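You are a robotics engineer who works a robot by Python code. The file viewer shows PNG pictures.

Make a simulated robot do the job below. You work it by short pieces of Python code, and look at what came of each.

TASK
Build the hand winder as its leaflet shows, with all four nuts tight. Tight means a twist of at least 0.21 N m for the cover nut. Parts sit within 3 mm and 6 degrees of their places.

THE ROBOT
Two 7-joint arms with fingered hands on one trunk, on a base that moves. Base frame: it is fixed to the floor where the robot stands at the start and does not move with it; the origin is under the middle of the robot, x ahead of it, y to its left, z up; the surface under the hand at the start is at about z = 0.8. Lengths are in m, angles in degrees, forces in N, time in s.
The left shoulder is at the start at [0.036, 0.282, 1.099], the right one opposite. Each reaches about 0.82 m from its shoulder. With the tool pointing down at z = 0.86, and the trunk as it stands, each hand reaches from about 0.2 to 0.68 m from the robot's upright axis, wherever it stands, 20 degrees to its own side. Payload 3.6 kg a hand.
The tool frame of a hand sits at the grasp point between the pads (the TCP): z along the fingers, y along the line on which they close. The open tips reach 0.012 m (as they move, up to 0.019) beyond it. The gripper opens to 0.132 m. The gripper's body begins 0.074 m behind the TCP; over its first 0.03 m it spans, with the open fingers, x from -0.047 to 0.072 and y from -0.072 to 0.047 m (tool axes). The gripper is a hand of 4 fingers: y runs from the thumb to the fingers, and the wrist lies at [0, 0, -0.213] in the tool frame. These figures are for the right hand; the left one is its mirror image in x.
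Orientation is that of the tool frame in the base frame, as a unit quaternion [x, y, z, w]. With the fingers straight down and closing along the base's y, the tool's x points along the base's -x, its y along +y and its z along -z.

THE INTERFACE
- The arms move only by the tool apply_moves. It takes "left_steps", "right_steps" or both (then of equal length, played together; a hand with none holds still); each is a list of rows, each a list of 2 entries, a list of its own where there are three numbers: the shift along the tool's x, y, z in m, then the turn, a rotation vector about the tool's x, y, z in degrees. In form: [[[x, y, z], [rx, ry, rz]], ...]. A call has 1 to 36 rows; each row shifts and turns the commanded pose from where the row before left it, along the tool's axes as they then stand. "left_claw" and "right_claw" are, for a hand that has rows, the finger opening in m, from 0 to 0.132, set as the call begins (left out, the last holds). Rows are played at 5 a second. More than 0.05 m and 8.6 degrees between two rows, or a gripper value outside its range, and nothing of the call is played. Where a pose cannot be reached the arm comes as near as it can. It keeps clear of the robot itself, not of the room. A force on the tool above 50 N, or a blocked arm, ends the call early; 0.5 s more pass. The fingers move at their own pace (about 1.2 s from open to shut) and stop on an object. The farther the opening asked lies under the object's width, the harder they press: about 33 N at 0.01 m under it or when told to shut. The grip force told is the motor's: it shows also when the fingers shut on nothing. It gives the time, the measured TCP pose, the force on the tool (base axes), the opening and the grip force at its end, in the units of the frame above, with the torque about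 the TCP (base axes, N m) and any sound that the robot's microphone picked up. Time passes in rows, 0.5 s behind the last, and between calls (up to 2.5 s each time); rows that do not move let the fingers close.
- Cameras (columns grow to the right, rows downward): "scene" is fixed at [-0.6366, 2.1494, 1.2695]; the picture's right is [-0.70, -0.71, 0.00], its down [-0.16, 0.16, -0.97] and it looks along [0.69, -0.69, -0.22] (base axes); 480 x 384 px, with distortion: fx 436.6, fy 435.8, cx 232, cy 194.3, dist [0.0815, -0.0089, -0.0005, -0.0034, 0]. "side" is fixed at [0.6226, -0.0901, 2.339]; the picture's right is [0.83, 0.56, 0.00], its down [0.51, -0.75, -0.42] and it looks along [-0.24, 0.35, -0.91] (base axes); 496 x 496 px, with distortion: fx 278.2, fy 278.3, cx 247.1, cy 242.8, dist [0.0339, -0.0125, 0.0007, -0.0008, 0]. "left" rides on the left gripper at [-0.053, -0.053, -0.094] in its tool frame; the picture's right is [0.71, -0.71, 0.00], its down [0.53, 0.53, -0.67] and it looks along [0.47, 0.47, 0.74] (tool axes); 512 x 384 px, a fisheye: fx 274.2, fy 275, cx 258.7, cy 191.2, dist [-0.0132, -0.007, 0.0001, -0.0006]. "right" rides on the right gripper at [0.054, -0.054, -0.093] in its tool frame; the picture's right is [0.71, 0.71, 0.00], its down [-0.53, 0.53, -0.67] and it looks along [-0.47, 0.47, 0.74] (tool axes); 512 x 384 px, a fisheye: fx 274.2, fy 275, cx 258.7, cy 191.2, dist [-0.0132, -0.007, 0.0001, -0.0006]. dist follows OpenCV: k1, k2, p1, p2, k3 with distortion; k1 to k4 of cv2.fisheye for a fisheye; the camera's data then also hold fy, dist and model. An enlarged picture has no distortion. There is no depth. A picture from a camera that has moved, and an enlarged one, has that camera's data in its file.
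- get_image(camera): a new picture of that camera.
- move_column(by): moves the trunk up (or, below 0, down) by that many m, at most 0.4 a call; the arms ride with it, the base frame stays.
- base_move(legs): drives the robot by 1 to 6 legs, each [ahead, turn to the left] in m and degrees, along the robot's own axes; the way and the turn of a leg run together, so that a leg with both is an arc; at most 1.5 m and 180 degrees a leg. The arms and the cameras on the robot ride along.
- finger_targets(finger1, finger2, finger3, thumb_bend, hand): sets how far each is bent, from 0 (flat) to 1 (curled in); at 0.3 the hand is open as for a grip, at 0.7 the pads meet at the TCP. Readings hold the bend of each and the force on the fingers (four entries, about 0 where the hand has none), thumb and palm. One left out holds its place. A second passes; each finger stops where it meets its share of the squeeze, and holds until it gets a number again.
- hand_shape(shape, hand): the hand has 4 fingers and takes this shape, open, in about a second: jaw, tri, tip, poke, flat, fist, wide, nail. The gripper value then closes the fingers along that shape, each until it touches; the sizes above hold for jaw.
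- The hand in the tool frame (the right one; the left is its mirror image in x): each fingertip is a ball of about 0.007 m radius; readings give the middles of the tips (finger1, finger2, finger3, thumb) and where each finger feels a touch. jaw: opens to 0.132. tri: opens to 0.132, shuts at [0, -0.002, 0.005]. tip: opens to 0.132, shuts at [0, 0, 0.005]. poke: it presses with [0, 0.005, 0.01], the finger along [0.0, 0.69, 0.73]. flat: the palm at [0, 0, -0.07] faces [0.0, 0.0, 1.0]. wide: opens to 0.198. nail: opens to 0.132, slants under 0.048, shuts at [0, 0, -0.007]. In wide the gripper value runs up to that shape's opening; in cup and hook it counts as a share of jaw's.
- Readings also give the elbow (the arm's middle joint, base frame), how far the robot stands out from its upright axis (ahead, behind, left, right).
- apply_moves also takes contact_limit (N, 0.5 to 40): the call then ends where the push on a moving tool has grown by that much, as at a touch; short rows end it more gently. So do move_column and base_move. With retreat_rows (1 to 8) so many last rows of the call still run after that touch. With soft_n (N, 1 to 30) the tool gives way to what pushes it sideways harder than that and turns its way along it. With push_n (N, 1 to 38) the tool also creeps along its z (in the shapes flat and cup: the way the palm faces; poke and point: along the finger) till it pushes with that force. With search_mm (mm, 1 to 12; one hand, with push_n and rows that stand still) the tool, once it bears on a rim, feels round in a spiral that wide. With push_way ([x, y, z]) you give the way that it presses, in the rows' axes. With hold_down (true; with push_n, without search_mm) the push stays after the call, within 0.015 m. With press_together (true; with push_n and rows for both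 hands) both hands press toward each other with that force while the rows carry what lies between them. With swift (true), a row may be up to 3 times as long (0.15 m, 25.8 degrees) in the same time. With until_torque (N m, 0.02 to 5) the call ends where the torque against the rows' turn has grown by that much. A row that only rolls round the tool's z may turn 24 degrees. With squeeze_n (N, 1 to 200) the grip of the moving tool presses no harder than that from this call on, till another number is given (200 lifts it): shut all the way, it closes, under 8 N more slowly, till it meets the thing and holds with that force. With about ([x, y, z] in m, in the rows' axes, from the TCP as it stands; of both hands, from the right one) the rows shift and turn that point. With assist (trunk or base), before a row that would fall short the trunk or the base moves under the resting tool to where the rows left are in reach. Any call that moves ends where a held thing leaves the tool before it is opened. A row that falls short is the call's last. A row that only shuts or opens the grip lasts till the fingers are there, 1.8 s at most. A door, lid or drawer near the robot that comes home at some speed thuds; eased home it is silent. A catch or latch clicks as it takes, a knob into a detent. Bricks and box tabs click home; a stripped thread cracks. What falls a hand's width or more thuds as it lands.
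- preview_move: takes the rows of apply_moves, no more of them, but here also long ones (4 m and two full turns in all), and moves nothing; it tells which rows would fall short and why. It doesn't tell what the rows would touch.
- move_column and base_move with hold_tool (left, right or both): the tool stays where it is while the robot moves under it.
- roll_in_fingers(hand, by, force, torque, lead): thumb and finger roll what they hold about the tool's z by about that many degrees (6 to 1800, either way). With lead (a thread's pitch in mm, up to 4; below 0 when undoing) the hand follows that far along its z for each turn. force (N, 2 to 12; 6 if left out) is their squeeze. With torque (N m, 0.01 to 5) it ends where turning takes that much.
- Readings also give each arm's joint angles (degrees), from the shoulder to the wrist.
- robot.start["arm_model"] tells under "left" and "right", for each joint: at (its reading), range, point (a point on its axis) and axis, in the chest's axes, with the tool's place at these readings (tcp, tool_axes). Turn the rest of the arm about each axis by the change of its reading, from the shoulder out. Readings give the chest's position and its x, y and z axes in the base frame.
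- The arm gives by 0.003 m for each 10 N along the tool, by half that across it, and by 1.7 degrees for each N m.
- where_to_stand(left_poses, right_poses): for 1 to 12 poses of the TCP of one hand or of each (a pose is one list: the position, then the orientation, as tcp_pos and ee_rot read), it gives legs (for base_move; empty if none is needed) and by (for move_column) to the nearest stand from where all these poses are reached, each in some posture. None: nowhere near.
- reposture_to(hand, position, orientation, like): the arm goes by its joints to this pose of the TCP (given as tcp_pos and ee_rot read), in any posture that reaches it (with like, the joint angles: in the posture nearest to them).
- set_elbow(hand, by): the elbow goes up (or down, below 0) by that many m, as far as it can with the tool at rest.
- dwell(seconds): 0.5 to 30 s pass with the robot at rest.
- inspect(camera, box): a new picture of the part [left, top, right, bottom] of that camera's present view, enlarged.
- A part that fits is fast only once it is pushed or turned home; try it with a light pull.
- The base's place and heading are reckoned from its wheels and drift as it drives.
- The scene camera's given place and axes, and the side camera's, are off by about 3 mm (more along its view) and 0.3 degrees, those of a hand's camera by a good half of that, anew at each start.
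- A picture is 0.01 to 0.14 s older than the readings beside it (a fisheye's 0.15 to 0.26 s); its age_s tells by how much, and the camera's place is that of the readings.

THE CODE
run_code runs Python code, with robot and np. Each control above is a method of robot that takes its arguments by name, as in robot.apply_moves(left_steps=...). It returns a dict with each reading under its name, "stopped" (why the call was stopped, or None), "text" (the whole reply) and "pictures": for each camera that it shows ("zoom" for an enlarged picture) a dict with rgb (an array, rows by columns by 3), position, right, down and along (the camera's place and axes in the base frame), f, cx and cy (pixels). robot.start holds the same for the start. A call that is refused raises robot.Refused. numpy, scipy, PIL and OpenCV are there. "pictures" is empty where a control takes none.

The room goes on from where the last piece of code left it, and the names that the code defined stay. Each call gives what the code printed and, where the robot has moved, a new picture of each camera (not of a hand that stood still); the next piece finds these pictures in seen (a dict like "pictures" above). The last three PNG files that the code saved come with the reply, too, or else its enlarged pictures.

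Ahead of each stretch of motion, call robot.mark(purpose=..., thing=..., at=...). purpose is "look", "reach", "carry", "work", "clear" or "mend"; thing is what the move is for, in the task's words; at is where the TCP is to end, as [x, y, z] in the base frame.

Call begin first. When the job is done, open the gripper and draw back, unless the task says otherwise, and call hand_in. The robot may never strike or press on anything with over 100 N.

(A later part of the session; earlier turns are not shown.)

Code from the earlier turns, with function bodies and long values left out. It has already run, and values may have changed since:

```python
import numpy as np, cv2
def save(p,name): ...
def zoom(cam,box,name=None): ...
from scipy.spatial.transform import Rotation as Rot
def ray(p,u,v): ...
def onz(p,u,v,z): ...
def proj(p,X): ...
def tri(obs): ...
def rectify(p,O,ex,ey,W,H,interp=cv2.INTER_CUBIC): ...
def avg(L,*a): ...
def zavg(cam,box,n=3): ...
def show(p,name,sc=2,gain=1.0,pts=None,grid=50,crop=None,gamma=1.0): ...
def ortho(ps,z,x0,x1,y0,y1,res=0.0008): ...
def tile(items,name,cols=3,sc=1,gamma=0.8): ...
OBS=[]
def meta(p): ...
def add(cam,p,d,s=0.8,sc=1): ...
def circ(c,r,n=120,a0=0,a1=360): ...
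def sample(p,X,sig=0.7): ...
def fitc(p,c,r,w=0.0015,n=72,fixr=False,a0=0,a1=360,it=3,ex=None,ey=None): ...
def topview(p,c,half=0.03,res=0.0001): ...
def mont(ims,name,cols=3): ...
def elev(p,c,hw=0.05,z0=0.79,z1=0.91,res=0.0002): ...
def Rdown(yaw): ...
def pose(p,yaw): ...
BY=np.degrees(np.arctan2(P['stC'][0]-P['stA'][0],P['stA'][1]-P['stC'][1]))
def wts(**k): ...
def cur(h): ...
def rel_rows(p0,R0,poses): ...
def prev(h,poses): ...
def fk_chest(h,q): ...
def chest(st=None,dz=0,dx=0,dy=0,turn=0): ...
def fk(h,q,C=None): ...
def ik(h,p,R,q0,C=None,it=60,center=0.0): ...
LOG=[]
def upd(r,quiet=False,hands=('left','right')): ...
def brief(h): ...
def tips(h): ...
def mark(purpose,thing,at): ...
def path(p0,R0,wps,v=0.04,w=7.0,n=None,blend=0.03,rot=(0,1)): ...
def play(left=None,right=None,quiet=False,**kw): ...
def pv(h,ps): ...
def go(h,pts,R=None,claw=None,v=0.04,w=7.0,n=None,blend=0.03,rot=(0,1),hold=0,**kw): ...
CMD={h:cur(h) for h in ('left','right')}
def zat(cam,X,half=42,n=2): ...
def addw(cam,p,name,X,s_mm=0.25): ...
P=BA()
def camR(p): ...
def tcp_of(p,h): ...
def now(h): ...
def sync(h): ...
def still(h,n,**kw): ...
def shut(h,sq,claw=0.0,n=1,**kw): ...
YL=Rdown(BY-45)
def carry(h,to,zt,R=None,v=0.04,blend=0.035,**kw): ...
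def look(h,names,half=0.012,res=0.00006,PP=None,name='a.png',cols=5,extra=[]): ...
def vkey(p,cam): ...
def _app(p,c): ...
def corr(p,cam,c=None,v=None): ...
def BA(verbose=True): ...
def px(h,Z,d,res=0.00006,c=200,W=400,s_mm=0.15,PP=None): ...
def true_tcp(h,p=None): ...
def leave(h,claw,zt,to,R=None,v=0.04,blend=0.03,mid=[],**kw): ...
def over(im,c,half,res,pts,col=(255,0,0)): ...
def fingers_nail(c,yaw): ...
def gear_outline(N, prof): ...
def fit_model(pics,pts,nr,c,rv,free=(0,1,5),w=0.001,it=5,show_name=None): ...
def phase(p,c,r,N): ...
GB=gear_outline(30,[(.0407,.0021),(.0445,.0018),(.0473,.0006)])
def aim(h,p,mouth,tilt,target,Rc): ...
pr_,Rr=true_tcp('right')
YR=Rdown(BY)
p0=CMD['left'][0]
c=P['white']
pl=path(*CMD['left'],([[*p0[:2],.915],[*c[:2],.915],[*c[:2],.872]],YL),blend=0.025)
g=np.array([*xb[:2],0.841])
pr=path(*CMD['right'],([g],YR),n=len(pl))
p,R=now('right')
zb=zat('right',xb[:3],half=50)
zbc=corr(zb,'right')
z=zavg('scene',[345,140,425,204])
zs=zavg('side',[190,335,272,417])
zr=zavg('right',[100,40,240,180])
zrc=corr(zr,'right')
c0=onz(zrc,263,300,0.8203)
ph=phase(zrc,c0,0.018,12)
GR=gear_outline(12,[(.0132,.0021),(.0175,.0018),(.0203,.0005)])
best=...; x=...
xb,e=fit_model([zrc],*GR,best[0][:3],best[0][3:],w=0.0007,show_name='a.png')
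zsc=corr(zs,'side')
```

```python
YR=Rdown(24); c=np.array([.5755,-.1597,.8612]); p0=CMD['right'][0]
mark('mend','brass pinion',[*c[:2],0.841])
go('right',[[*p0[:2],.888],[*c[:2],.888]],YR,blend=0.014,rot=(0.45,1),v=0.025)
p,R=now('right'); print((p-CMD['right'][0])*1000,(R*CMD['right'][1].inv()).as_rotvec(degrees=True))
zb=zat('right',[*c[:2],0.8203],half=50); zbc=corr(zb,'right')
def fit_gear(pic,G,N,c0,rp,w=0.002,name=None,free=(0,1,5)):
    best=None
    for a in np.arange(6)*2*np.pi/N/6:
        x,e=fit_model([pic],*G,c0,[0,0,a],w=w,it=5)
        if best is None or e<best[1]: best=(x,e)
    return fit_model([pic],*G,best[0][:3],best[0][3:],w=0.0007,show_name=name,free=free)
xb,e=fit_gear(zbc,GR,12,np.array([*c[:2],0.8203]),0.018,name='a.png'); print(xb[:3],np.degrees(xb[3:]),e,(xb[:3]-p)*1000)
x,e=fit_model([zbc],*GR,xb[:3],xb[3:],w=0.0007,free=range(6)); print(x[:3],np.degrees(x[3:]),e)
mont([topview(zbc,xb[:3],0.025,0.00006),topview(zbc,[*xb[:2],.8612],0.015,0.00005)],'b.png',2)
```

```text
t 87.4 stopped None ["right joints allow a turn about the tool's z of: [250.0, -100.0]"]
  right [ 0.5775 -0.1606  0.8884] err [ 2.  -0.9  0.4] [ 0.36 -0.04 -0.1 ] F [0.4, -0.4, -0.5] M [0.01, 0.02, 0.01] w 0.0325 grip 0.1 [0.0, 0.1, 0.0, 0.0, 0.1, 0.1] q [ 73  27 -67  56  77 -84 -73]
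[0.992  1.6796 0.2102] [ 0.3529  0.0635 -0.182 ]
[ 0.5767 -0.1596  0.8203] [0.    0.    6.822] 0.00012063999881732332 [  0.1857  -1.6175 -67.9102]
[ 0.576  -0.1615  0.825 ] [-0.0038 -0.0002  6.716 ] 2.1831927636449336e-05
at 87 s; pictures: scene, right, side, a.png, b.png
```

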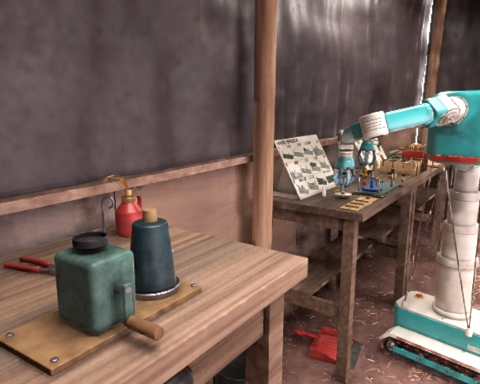

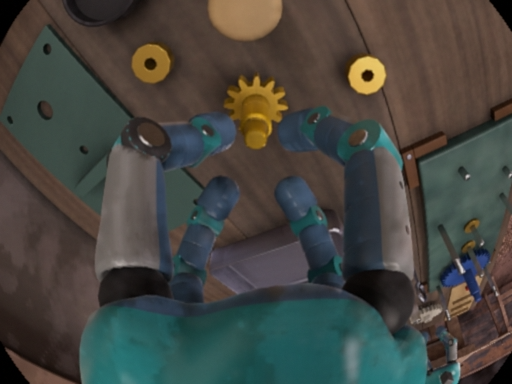

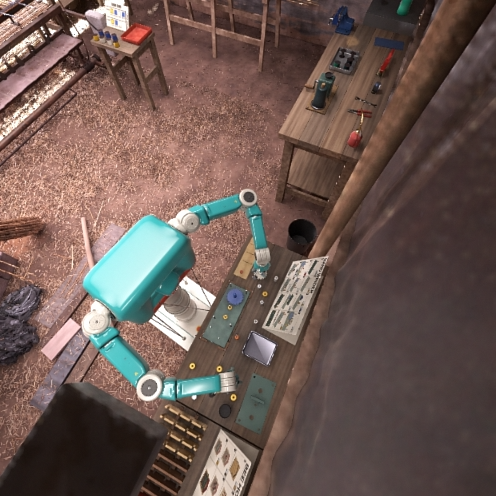

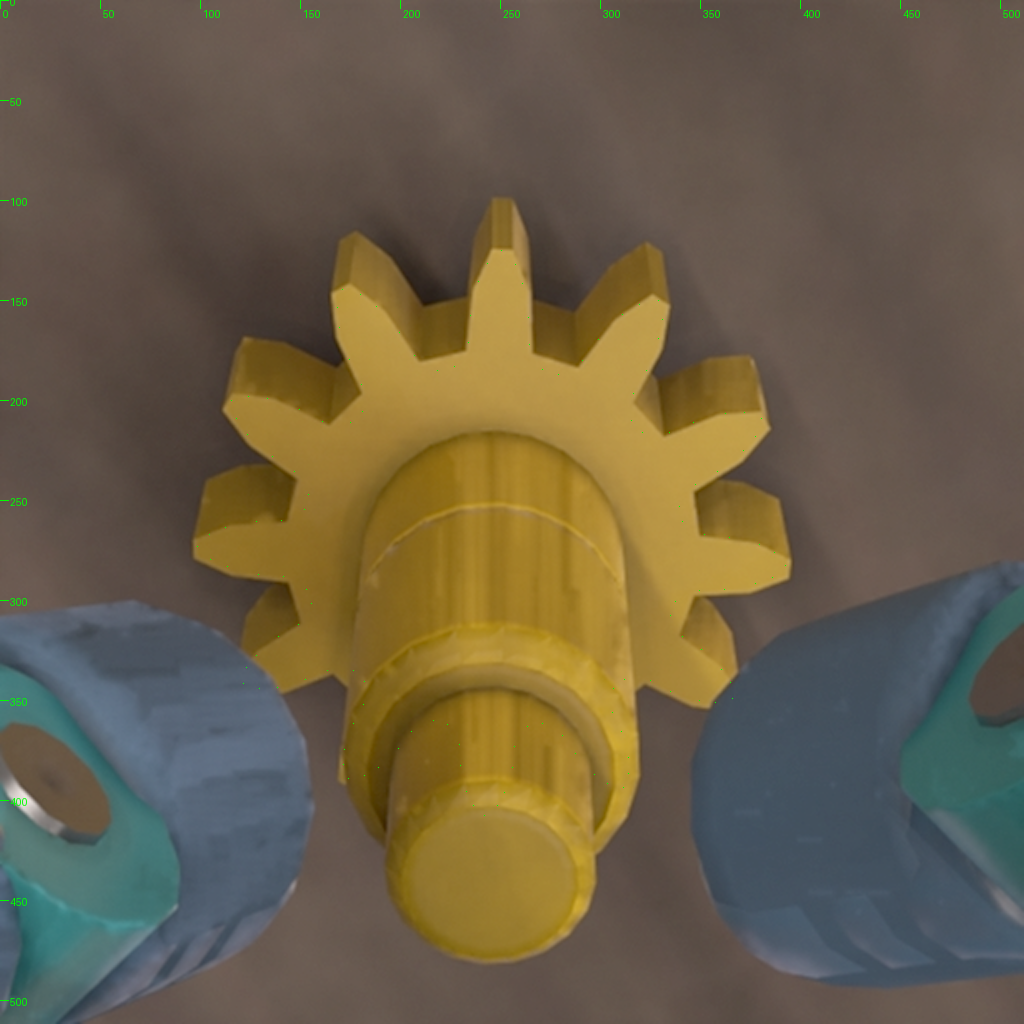

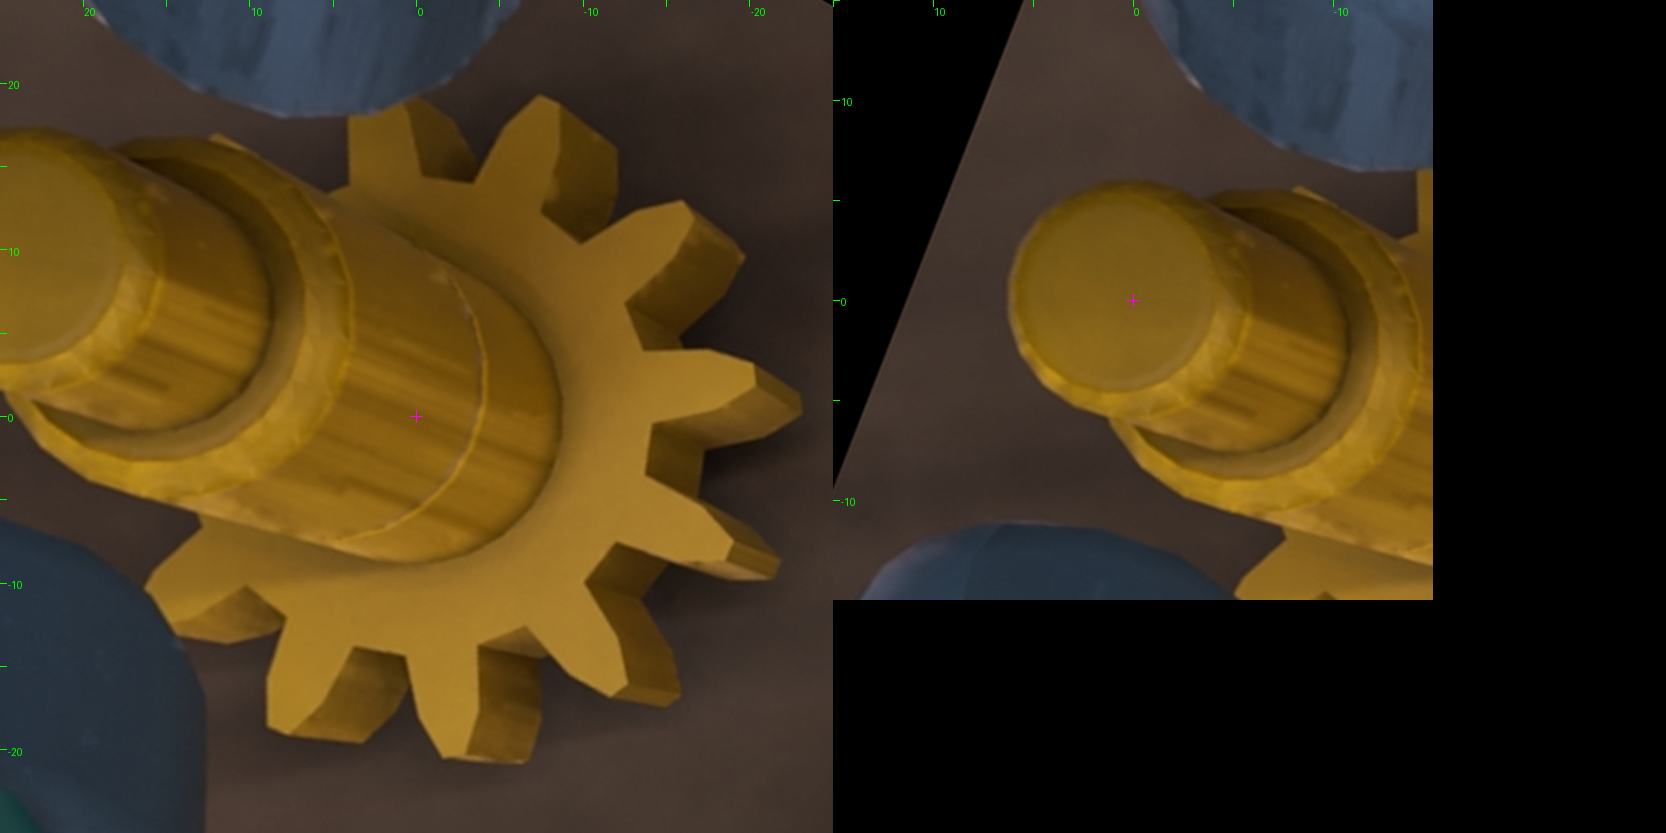

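```python
Z=look('right',['nut2','nut3','sFR','pPeg'],0.02,0.0001)
for n in ('nut2','nut3'): print(n,P[n],fitc(corr(Z[n],'right'),P[n],0.0136,w=0.002,it=4))
```

```text
nut2 [ 0.4981 -0.1545  0.8127] (array([ 0.4993, -0.1542,  0.8127]), np.float64(0.013106610531738493), np.float64(9.047251278588886e-05))
nut3 [ 0.627  -0.2144  0.8127] (array([ 0.6294, -0.2134,  0.8127]), np.float64(0.013623655483295726), np.float64(9.183958118921476e-05))
at 87 s; pictures: a.png
```

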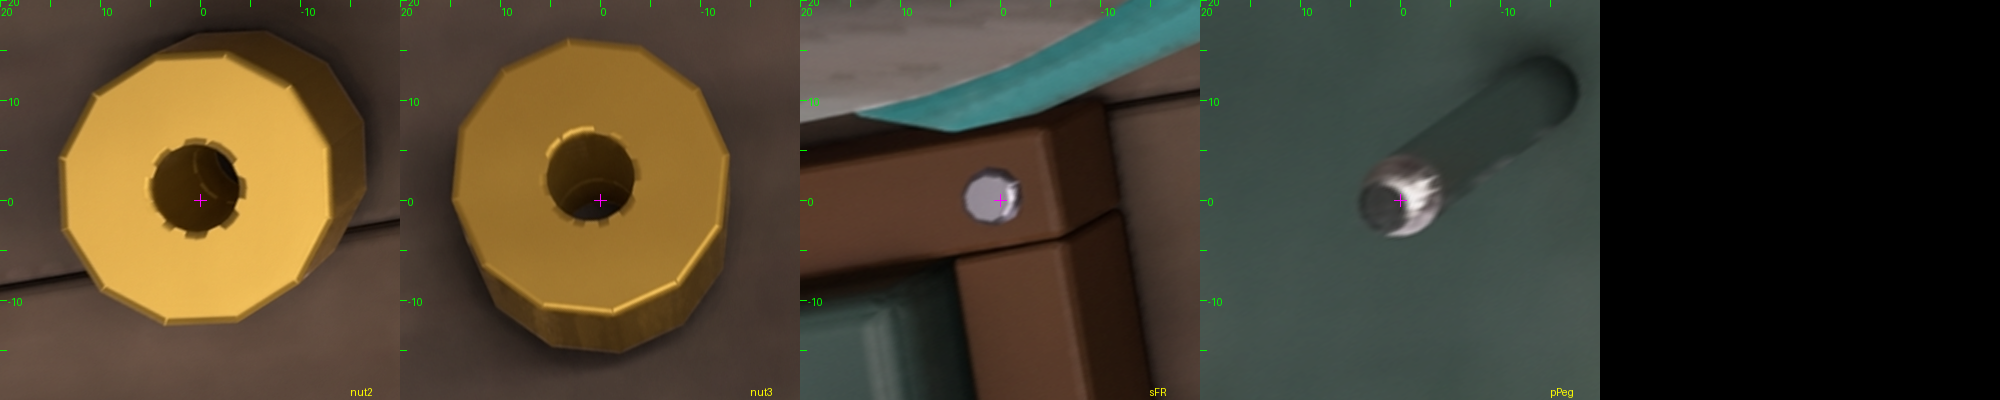

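```python
OBS[:]=[o for o in OBS]
px('right',Z,dict(nut2=(196,188),nut3=(591,177),sFR=(990,196),pPeg=(1384,203)),res=0.0001,s_mm=0.2)
BA(); p,R=true_tcp('right'); zbc=corr(zb,'right'); print(p,(p-CMD['right'][0])*1000)
x,e=fit_model([zbc],*GR,xb[:3],xb[3:],w=0.001,free=range(6)); print(x[:3],np.degrees(x[3:]),e)
ct,rr,e=fitc(zbc,[.5765,-.1595,.8617],0.0047,w=0.0008); print(ct,rr,e)
for zf in (.8203,.8213,.8223):
    o,d=ray(zbc,*proj(zbc,x[:3])); s=(zf-o[2])/d[2]; print(zf,o+s*d,'scale',s/np.linalg.norm(x[:3]-o))
```

```text
res scene peg [-2.4  0. ] 0.6
side [-0.8  0.5 -1.5] [0.09 0.01 0.02]
scene [-0.3 -0.4 -7. ] [0.06 0.37 0.14]
left [ 0.7 -0.3  1.7] [ 0.03 -0.   -0.03]
right [1.  2.3 0.2] [ 0.03  0.02 -0.  ]
[ 0.5757 -0.1583  0.8874] [ 0.2401  1.4462 -0.5807]
[ 0.5749 -0.1614  0.824 ] [-0.0937  0.0858  6.5413] 2.1134724763048396e-05
[ 0.5758 -0.1594  0.8617] 0.005072912358879044 5.132199882531684e-05
0.8203 [ 0.5756 -0.1599  0.8203] scale 1.0237856763144064
0.8213 [ 0.5754 -0.1603  0.8213] scale 1.0174341150052777
0.8223 [ 0.5752 -0.1607  0.8223] scale 1.011082553696149
at 87 s; pictures: none, as the robot has not moved
```

```python
GR=gear_outline(12,[(.0137,.0021),(.0178,.0018),(.0204,.0006)])
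x,e=fit_model([zbc],*GR,[.5756,-.1599,.8205],xb[3:],w=0.001,free=range(6)); print(x[:3],np.degrees(x[3:]),e)
CMD['right']=(p,Rot.from_rotvec([0.15,0,-0.08],degrees=True)*YR)
g=np.array([.5756,-.1598,.841])
mark('reach','brass pinion',g)
go('right',[g],YR,n=4)
p,R=now('right'); zb=zat('right',[*g[:2],.8205],half=55); zbc=corr(zb,'right')
xb,e=fit_model([zbc],*GR,[*g[:2],.8205],x[3:]*[0,0,1],w=0.002,show_name='a.png'); print((xb[:3]-p)*1000,np.degrees(xb[3:]),e)
```

```text
[ 0.5753 -0.1606  0.8222] [0.0422 0.0997 6.6046] 3.249298252495081e-05
t 88.6 stopped None ["right joints allow a turn about the tool's z of: [250.0, -90.0]"]
  right [ 0.5764 -0.1615  0.8417] err [ 0.8 -1.7  0.7] [ 0.11  0.02 -0.23] F [-0.7, -1.1, 0.7] M [0.0, 0.01, 0.02] w 0.0325 grip 0.0 [0.1, 0.0, 0.1, 0.0, 0.0, 0.0] q [ 70  24 -70  50  77 -78 -75]
[  0.3632   1.9473 -21.2344] [0.     0.     6.4331] 0.00015449966147636178
at 89 s; pictures: scene, right, side, a.png
```

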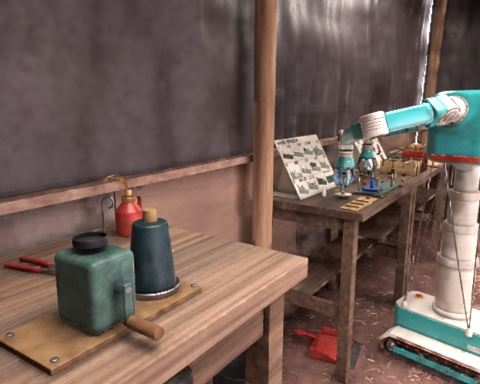

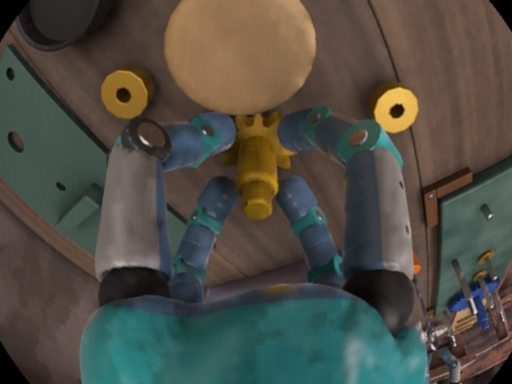

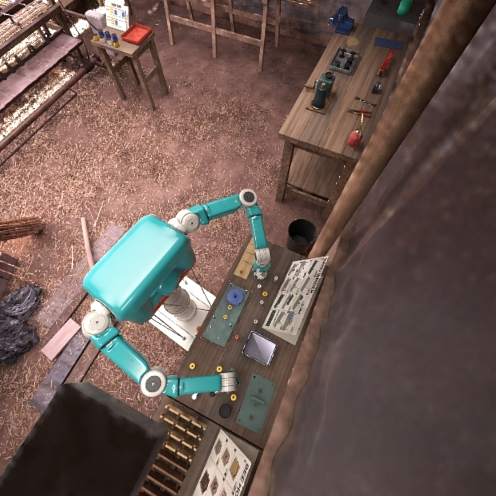

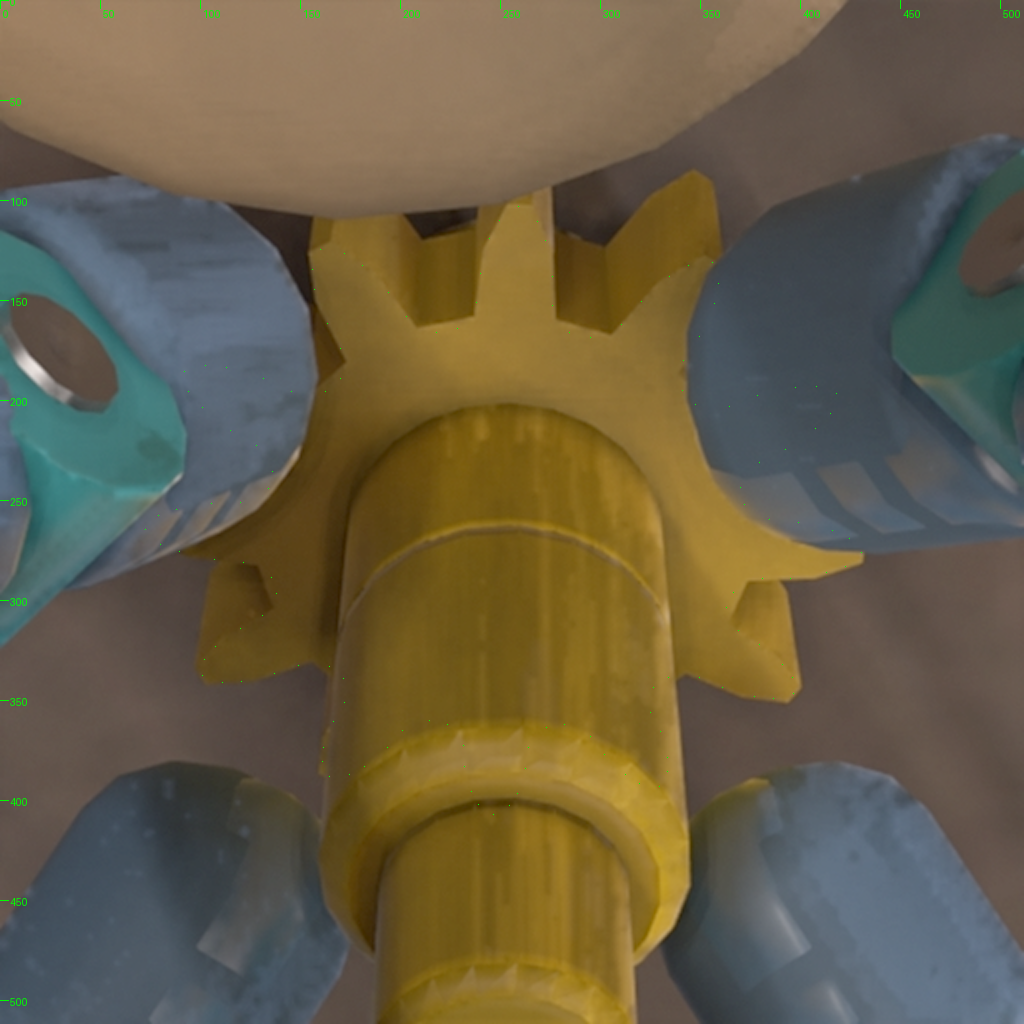

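```python
Z=look('right',['nut2','nut3','sFR','pPeg'],0.02,0.0001)
zt=zat('right',[*g[:2],.8617]); ztc=corr(zt,'right')
show(ztc,'b.png',1.5,pts=[circ([*p[:2],.8617],.0047),circ([*p[:2],.8605],.0059)])
print(p)
```

```text
[ 0.5755 -0.1616  0.8417]
at 89 s; pictures: a.png, b.png
```

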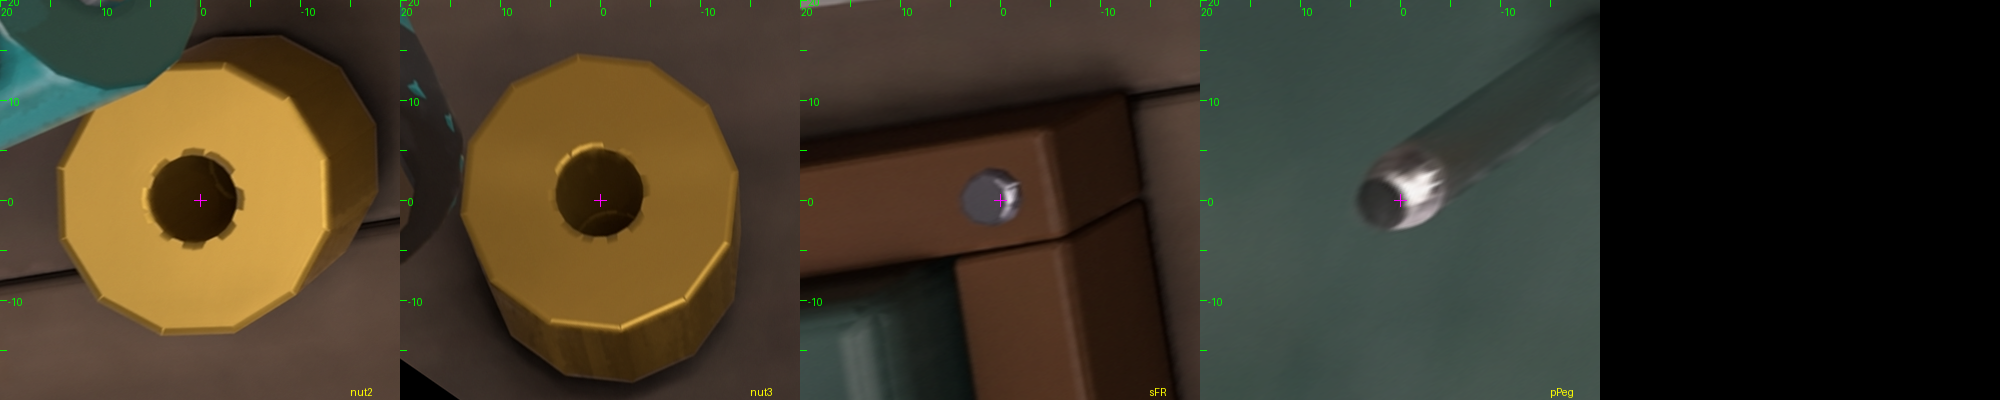

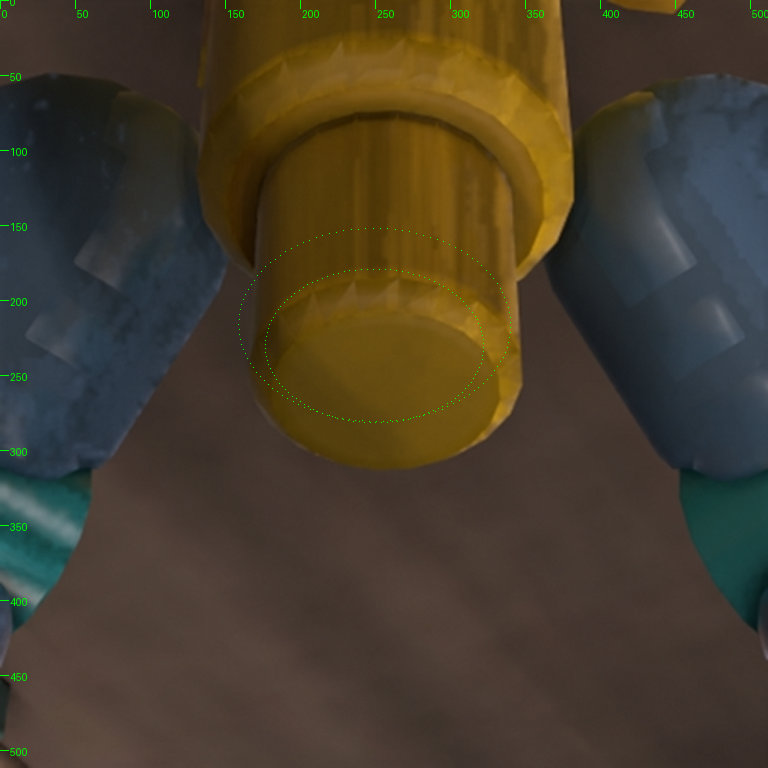

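```python
px('right',Z,dict(nut2=(193,199),nut3=(599,192),sFR=(989,197),pPeg=(1381,203)),res=0.0001,s_mm=0.2)
g2=CMD['right'][0]+[0,0.0014,0]
r=go('right',[g2],YR,n=1,quiet=True)
r=shut('right',20)
p,R=now('right')
zt=zat('right',p+[0,0,.02]); ztc=corr(zt,'right'); zb=zat('right',p-[0,0,.02],half=55); zbc=corr(zb,'right')
show(ztc,'b.png',1.5,pts=[circ([*p[:2],p[2]+.0215],.0047)]); show(zbc,'a.png',1.5)
```

```text
t 90.3 stopped None ['left_mean force: [0.13, -0.02, 0.33]', 'right_mean force: [-0.01, 0.15, 0.14]', 'right_touch: [[0.0083, 0.0001, 0.0041], [-0.0001, 0.0084, 0.0041], [-0.0088, 0.0003, 0.005], [-0.0002, -0.0092, 0.0038]]', "right joints allow a turn about the tool's z of: [250.0, -90.0]"]
  right [ 0.5752 -0.1607  0.8417] err [-0.4 -2.3  0.7] [ 0.25 -0.06 -0.35] F [0.0, -0.5, -0.1] M [-0.01, -0.03, 0.0] w 0.0159 grip 13.7 [10.5, 9.6, 10.0, 0.1, 9.5, 0.0] q [ 70  24 -70  50  77 -78 -75]
  tips [[12.0, -0.3, 5.4], [-0.1, 13.1, 4.4], [-12.6, 0.8, 2.8], [0.6, -13.5, 3.5]]
at 90 s; pictures: scene, right, side, b.png, a.png
```

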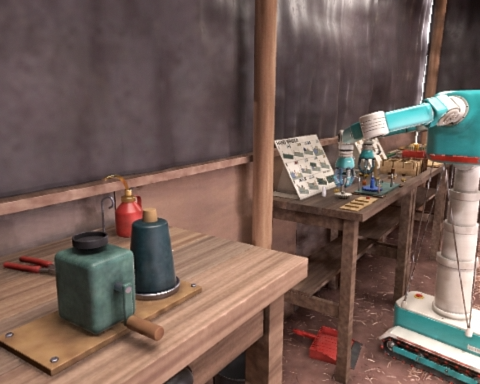

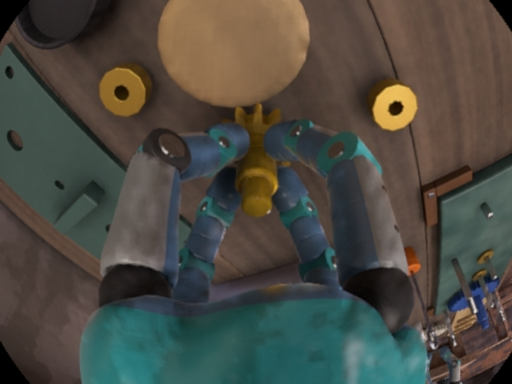

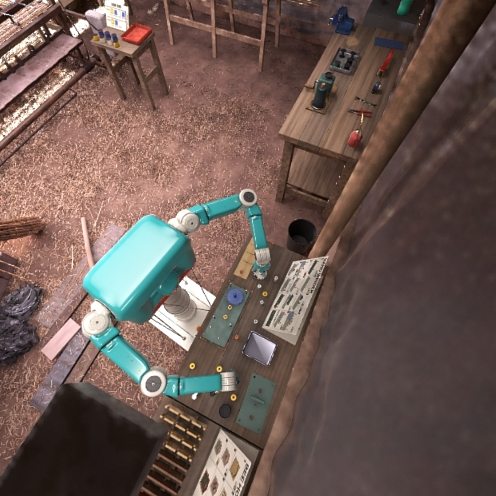

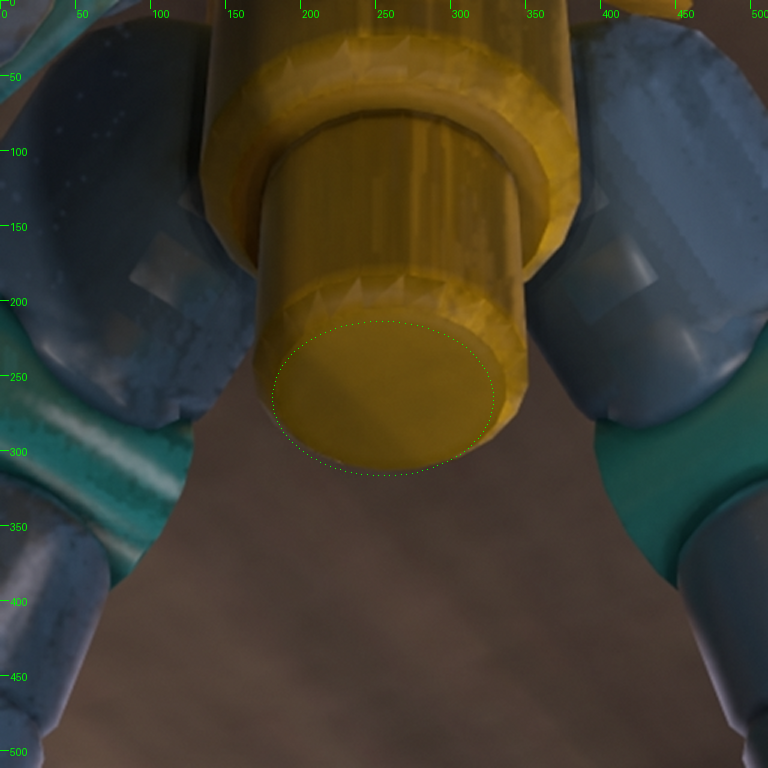

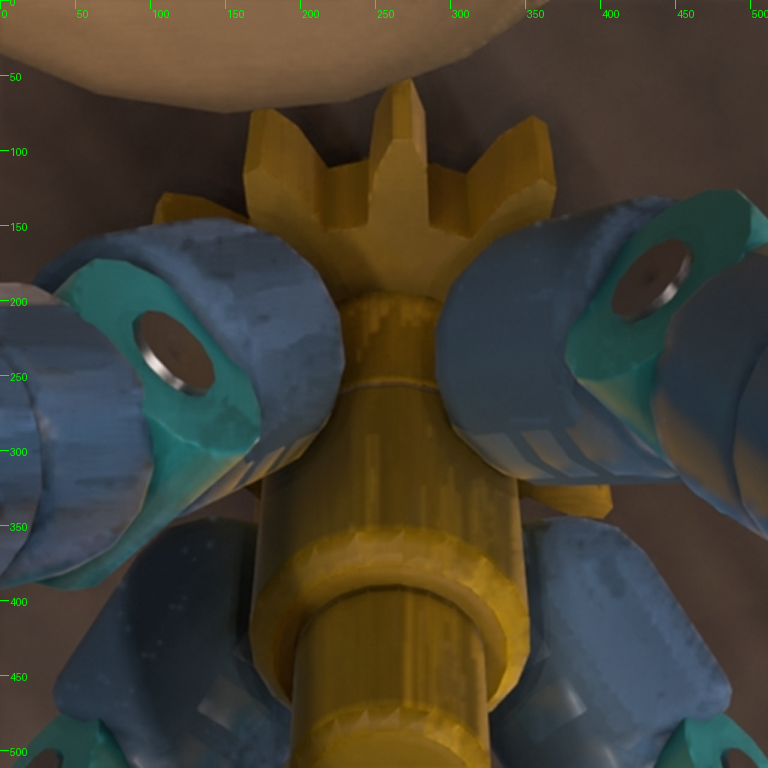

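```python
xb,e=fit_model([zbc],*GR,p+[0,0,-.0197],[0,0,np.radians(7)],w=0.0015,it=6,show_name='b.png'); print((xb[:3]-p)*1000,np.degrees(xb[3:]),e)
br_tool=(R.inv().apply(xb[:3]-p),xb[5]-np.radians(24))
pl_,Rl=now('left')
zw=zat('left',[*P['white'][:2],.8205],half=70); zwc=corr(zw,'left')
GW=gear_outline(24,[(.0317,.0021),(.0357,.0018),(.0383,.0006)])
xw,e=fit_gear(zwc,GW,24,np.array([*P['white'][:2],.8205]),0.036,name='c.png',free=range(6)); print(xw[:3],np.degrees(xw[3:]),e,(xw[:3]-pl_)*1000)
zsw=zavg('scene',[305,170,385,234],6); zswc=corr(zsw,'scene')
zrw=zat('right',[*P['white'][:2],.81],half=42,n=4); zrwc=corr(zrw,'right')
mont([elev(zswc,P['white'],0.045,0.785,0.835,0.00008),elev(zrwc,P['white'],0.045,0.785,0.835,0.00008)],'a.png',1)
```

```text
[ -0.4962  -0.5366 -19.7   ] [0.     0.     6.5244] 0.00011085733223602923
[0.3969 0.3759 0.823 ] [-0.0551 -0.1013  2.4623] 2.3078980876641058e-05 [  1.5381  -1.9204 -48.6075]
at 90 s; pictures: b.png, c.png, a.png
```

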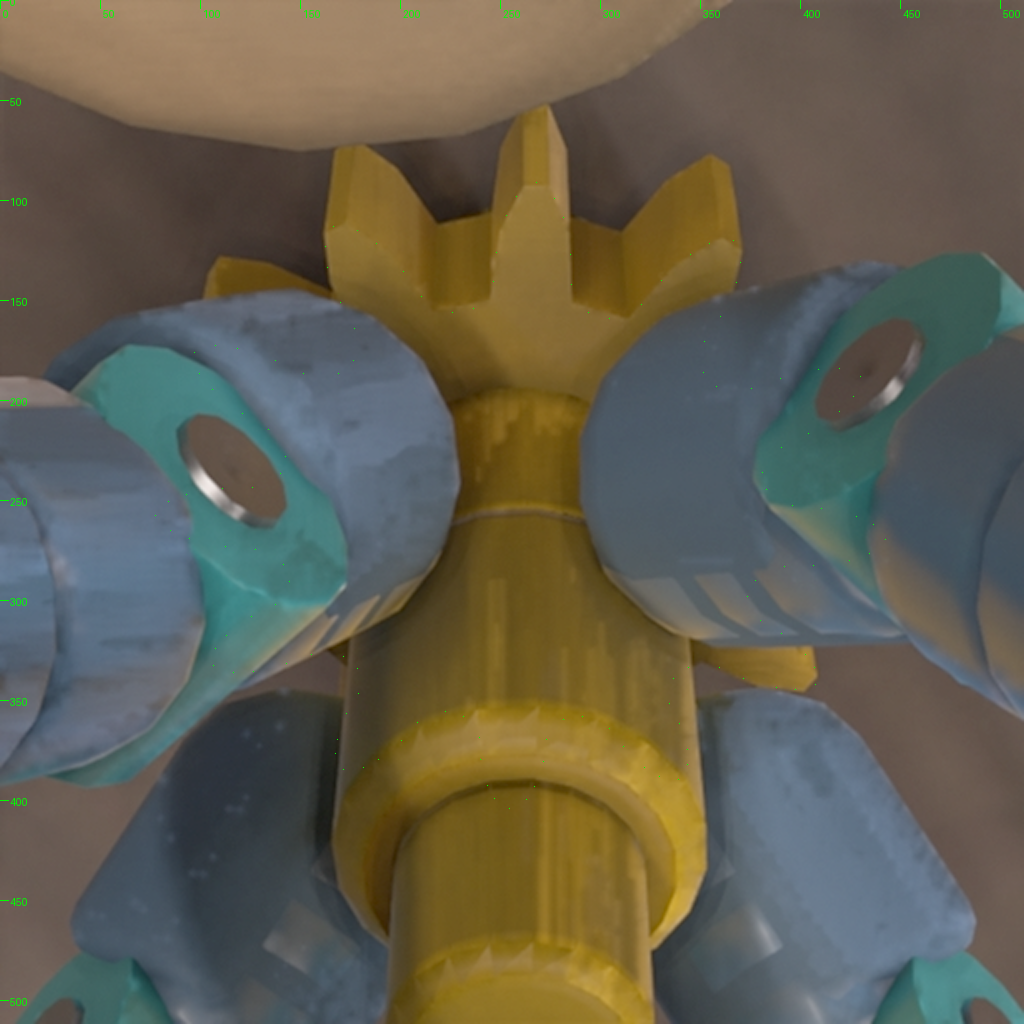

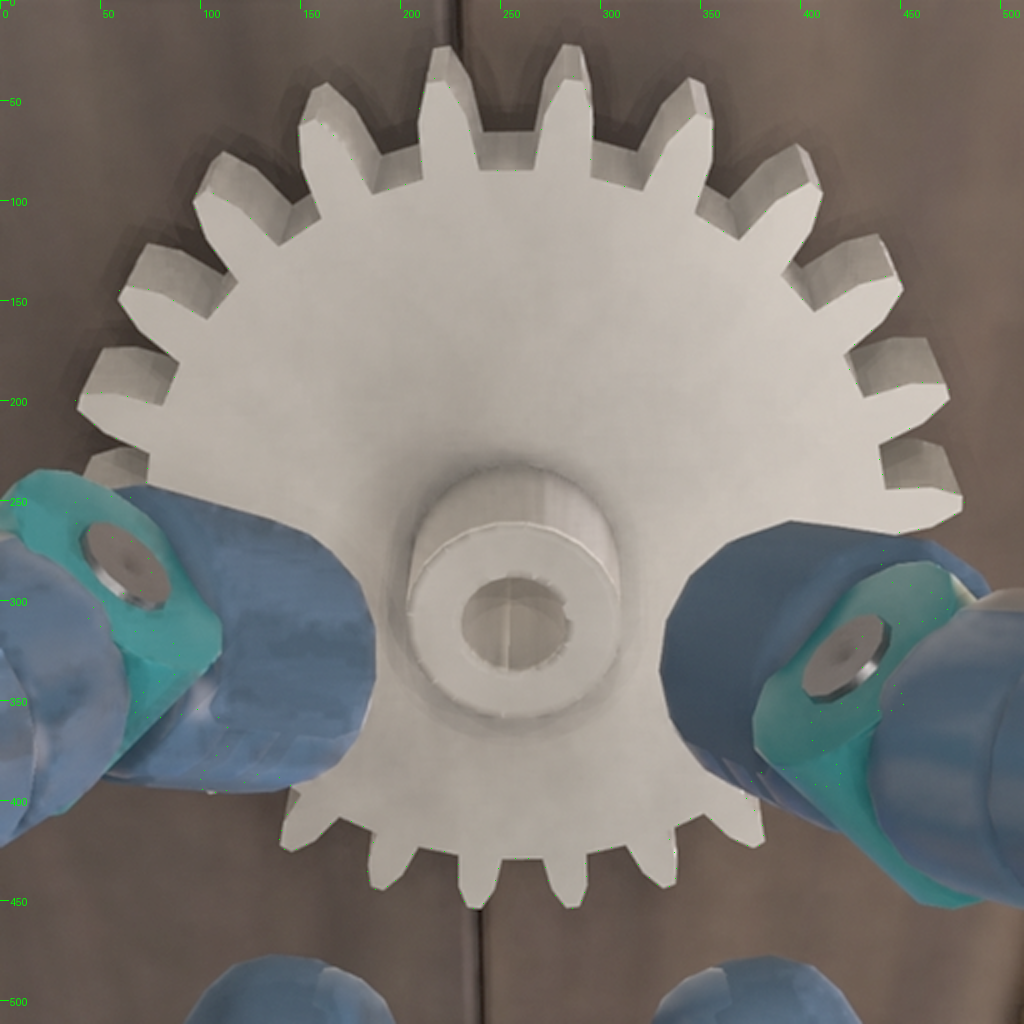

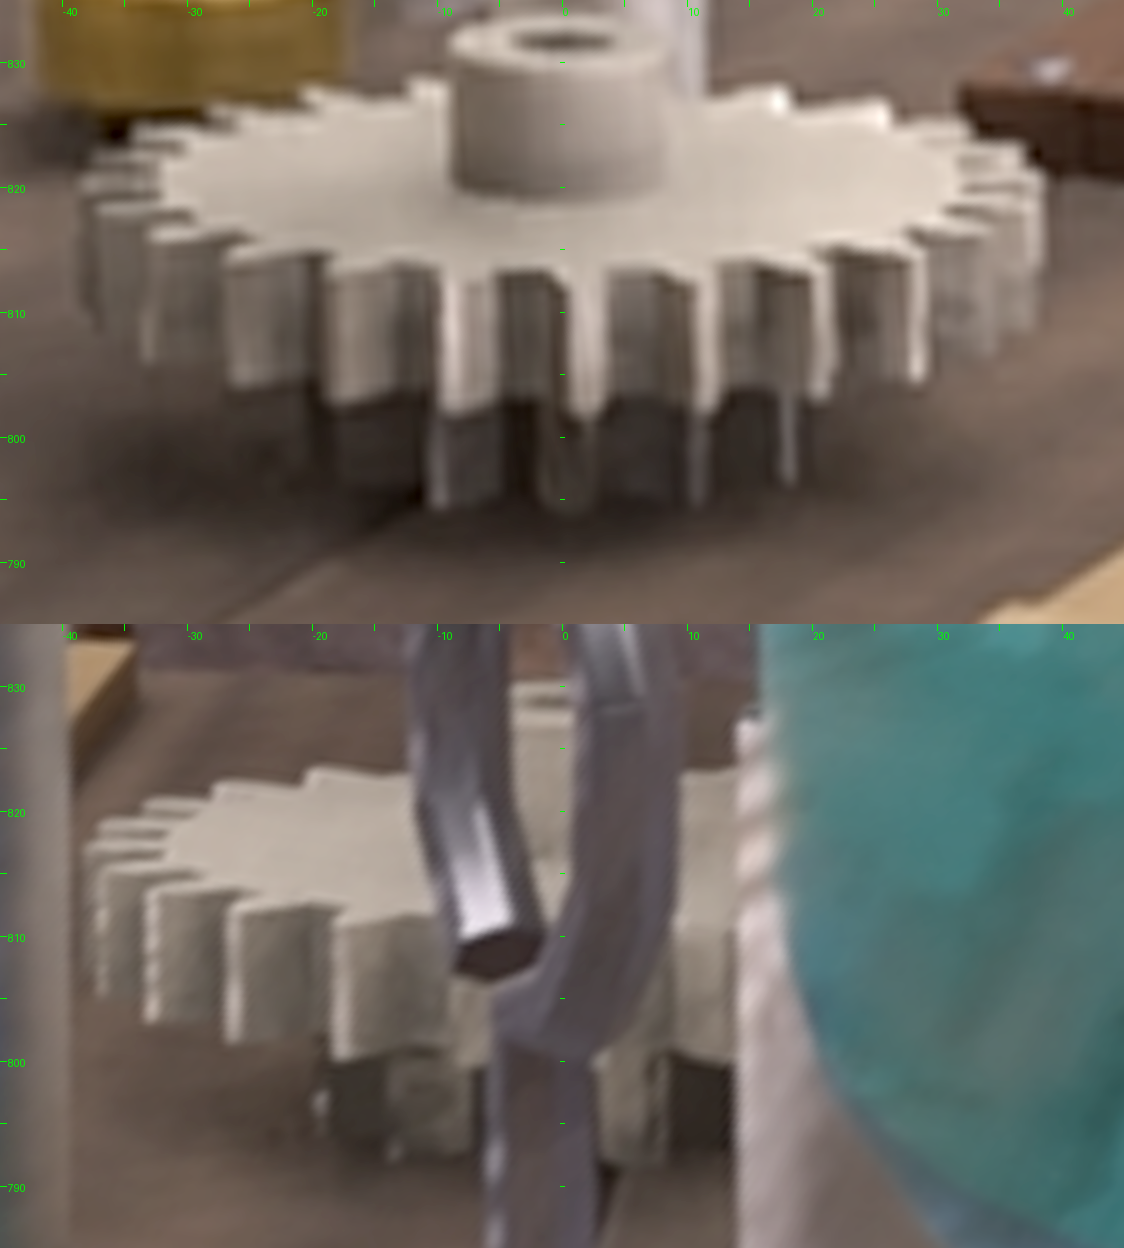

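```python
YR=Rdown(9.75); t=np.array([*P['ax3'][:2],0.893]); p0=CMD['right'][0]
CMD['right']=(p0+[0,-0.001,0.0005],Rot.from_rotvec([0.12,0,-0.2],degrees=True)*CMD['right'][1])
mark('carry','brass pinion',[*t[:2],0.859])
ps=path(*CMD['right'],([[*p0[:2],.935],[*t[:2],.935],t],YR),blend=0.025,rot=(.2,.85)); pv('right',ps)
r=play(right=ps)
p,R=now('right'); print(p,(p-CMD['right'][0])*1000,(R*CMD['right'][1].inv()).as_rotvec(degrees=True))
zt=zat('right',p+[0,0,.02]); zb=zat('right',p-[0,0,.02],half=55)
zg=zat('right',[*P['ax1'][:2],.827],half=50)
Z=look('right',['stC','stD','ax2','pGuide','stA','stB'],cols=3)
```

```text
every row is in reach
t 93.6 stopped None ['right_touch: [[0.0078, -0.0004, 0.0043], [-0.0003, 0.0088, 0.0038], [-0.0095, 0.0002, 0.0044], [-0.0001, -0.0093, 0.0037]]', "right joints allow a turn about the tool's z of: [200.0, -160.0]"]
  right [0.3733 0.0665 0.8934] err [-1.3 -1.   0.4] [-0.12  0.1   0.46] F [1.3, 0.5, 0.7] M [-0.03, 0.02, 0.01] w 0.0154 grip 14.4 [12.1, 12.2, 12.1, 0.1, 12.3, 0.1] q [ 75   7 -73  83  72 -90 -12]
[0.3734 0.0675 0.8929] [-1.1726 -0.0102 -0.0723] [-0.0799 -0.0193  0.4454]
at 94 s; pictures: scene, right, side, a.png
```

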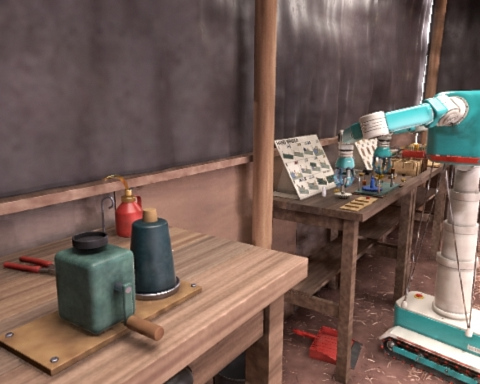

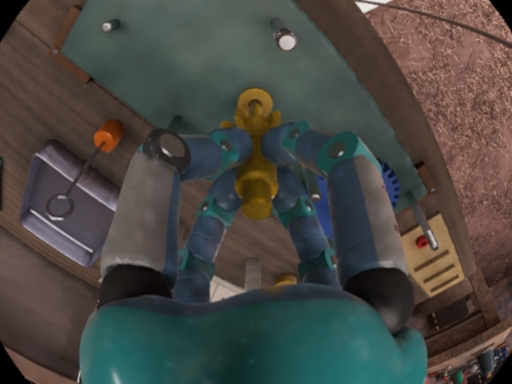

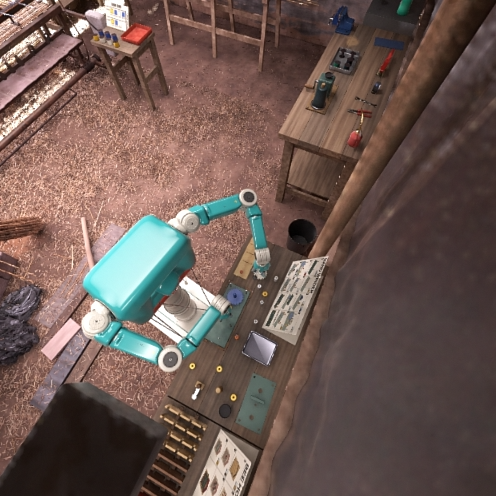

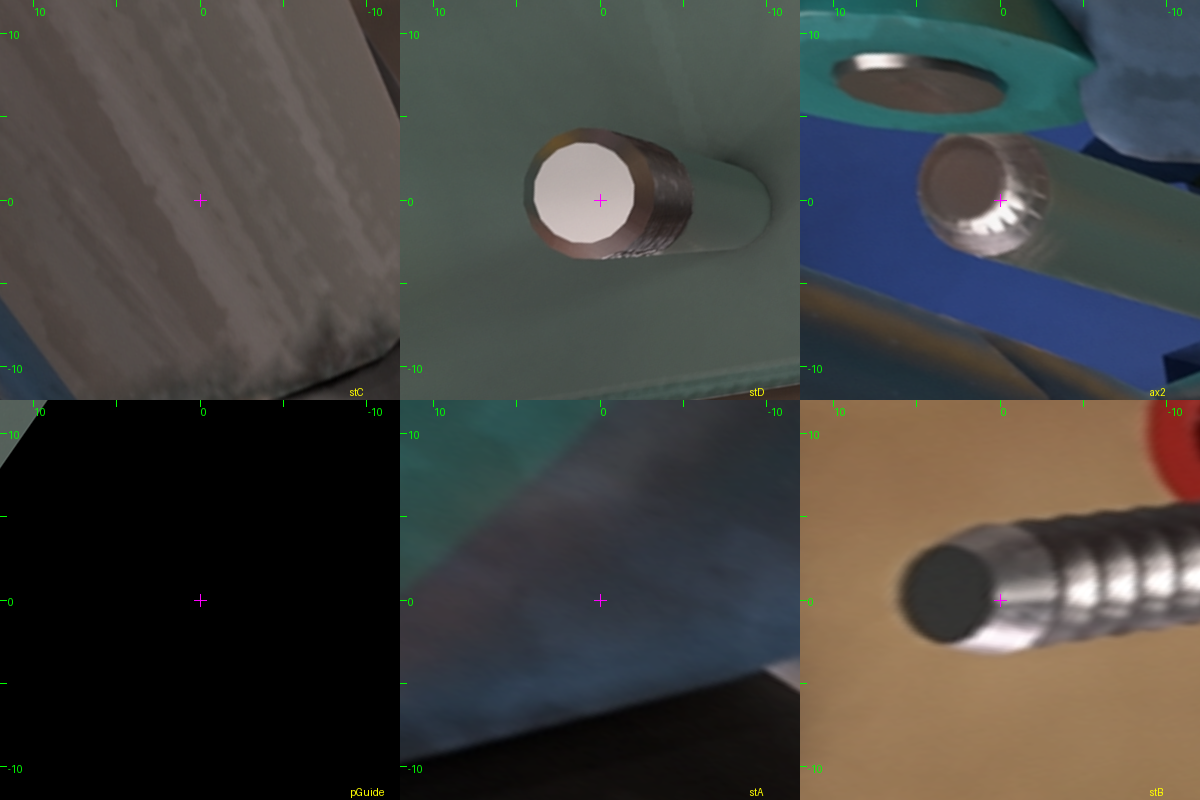

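```python
px('right',Z,dict(stD=(584,192),ax2=(963,182),stB=(947,594)))
BA()
p,R=true_tcp('right'); print(p,(p-CMD['right'][0])*1000,(R*CMD['right'][1].inv()).as_rotvec(degrees=True))
zbc=corr(zb,'right');ztc=corr(zt,'right');zgc=corr(zg,'right')
c=p+R.apply(br_tool[0])
xb,e=fit_model([zbc],*GR,c,[0,0,br_tool[1]+np.radians(9.75)],w=0.001,it=6); print((xb[:3]-p)*1000,np.degrees(xb[3:]),e)
xg,e=fit_model([zgc],*GB,[*P['ax1'][:2],.8268],[0,0,np.radians(8.8)],free=(5,),w=0.0012,it=6); print('blue',xg[:3],np.degrees(xg[3:]),e)
def gp(G,x): return (Rot.from_rotvec([x[3],x[4],0])*Rot.from_rotvec([0,0,x[5]])).apply(G[0])+x[:3]
show(zbc,'a.png',2,pts=[gp(GR,xb),circ([*P['ax3'][:2],.8171],.0118),circ([*P['ax3'][:2],.8171],.004),circ(xb[:3],.0089)],gamma=0.7)
show(zgc,'b.png',2,pts=[gp(GB,xg)],gamma=0.7)
show(ztc,'c.png',1.5,pts=[circ([*xb[:2],xb[2]+.041],.0047),circ([*xb[:2],xb[2]+.028],.0059)],gamma=0.7)
```

```text
res scene peg [-2.4  0. ] 0.6
side [-0.8  0.5 -1.5] [0.1  0.02 0.02]
scene [-0.6 -0.5 -6.8] [0.06 0.37 0.14]
left [ 0.6 -0.2  1.6] [ 0.03 -0.01 -0.03]
right [1.  2.  0.3] [ 0.04  0.05 -0.01]
[0.3732 0.067  0.8921] [-1.4235 -0.4678 -0.9026] [-0.1039  0.0276  0.457 ]
[ -0.3468   0.062  -19.6973] [ 0.      0.     -6.6052] 0.0001343896343424389
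blue [0.3563 0.1824 0.8268] [0.     0.     9.6808] 0.00012801959271735544
at 94 s; pictures: a.png, b.png, c.png
```

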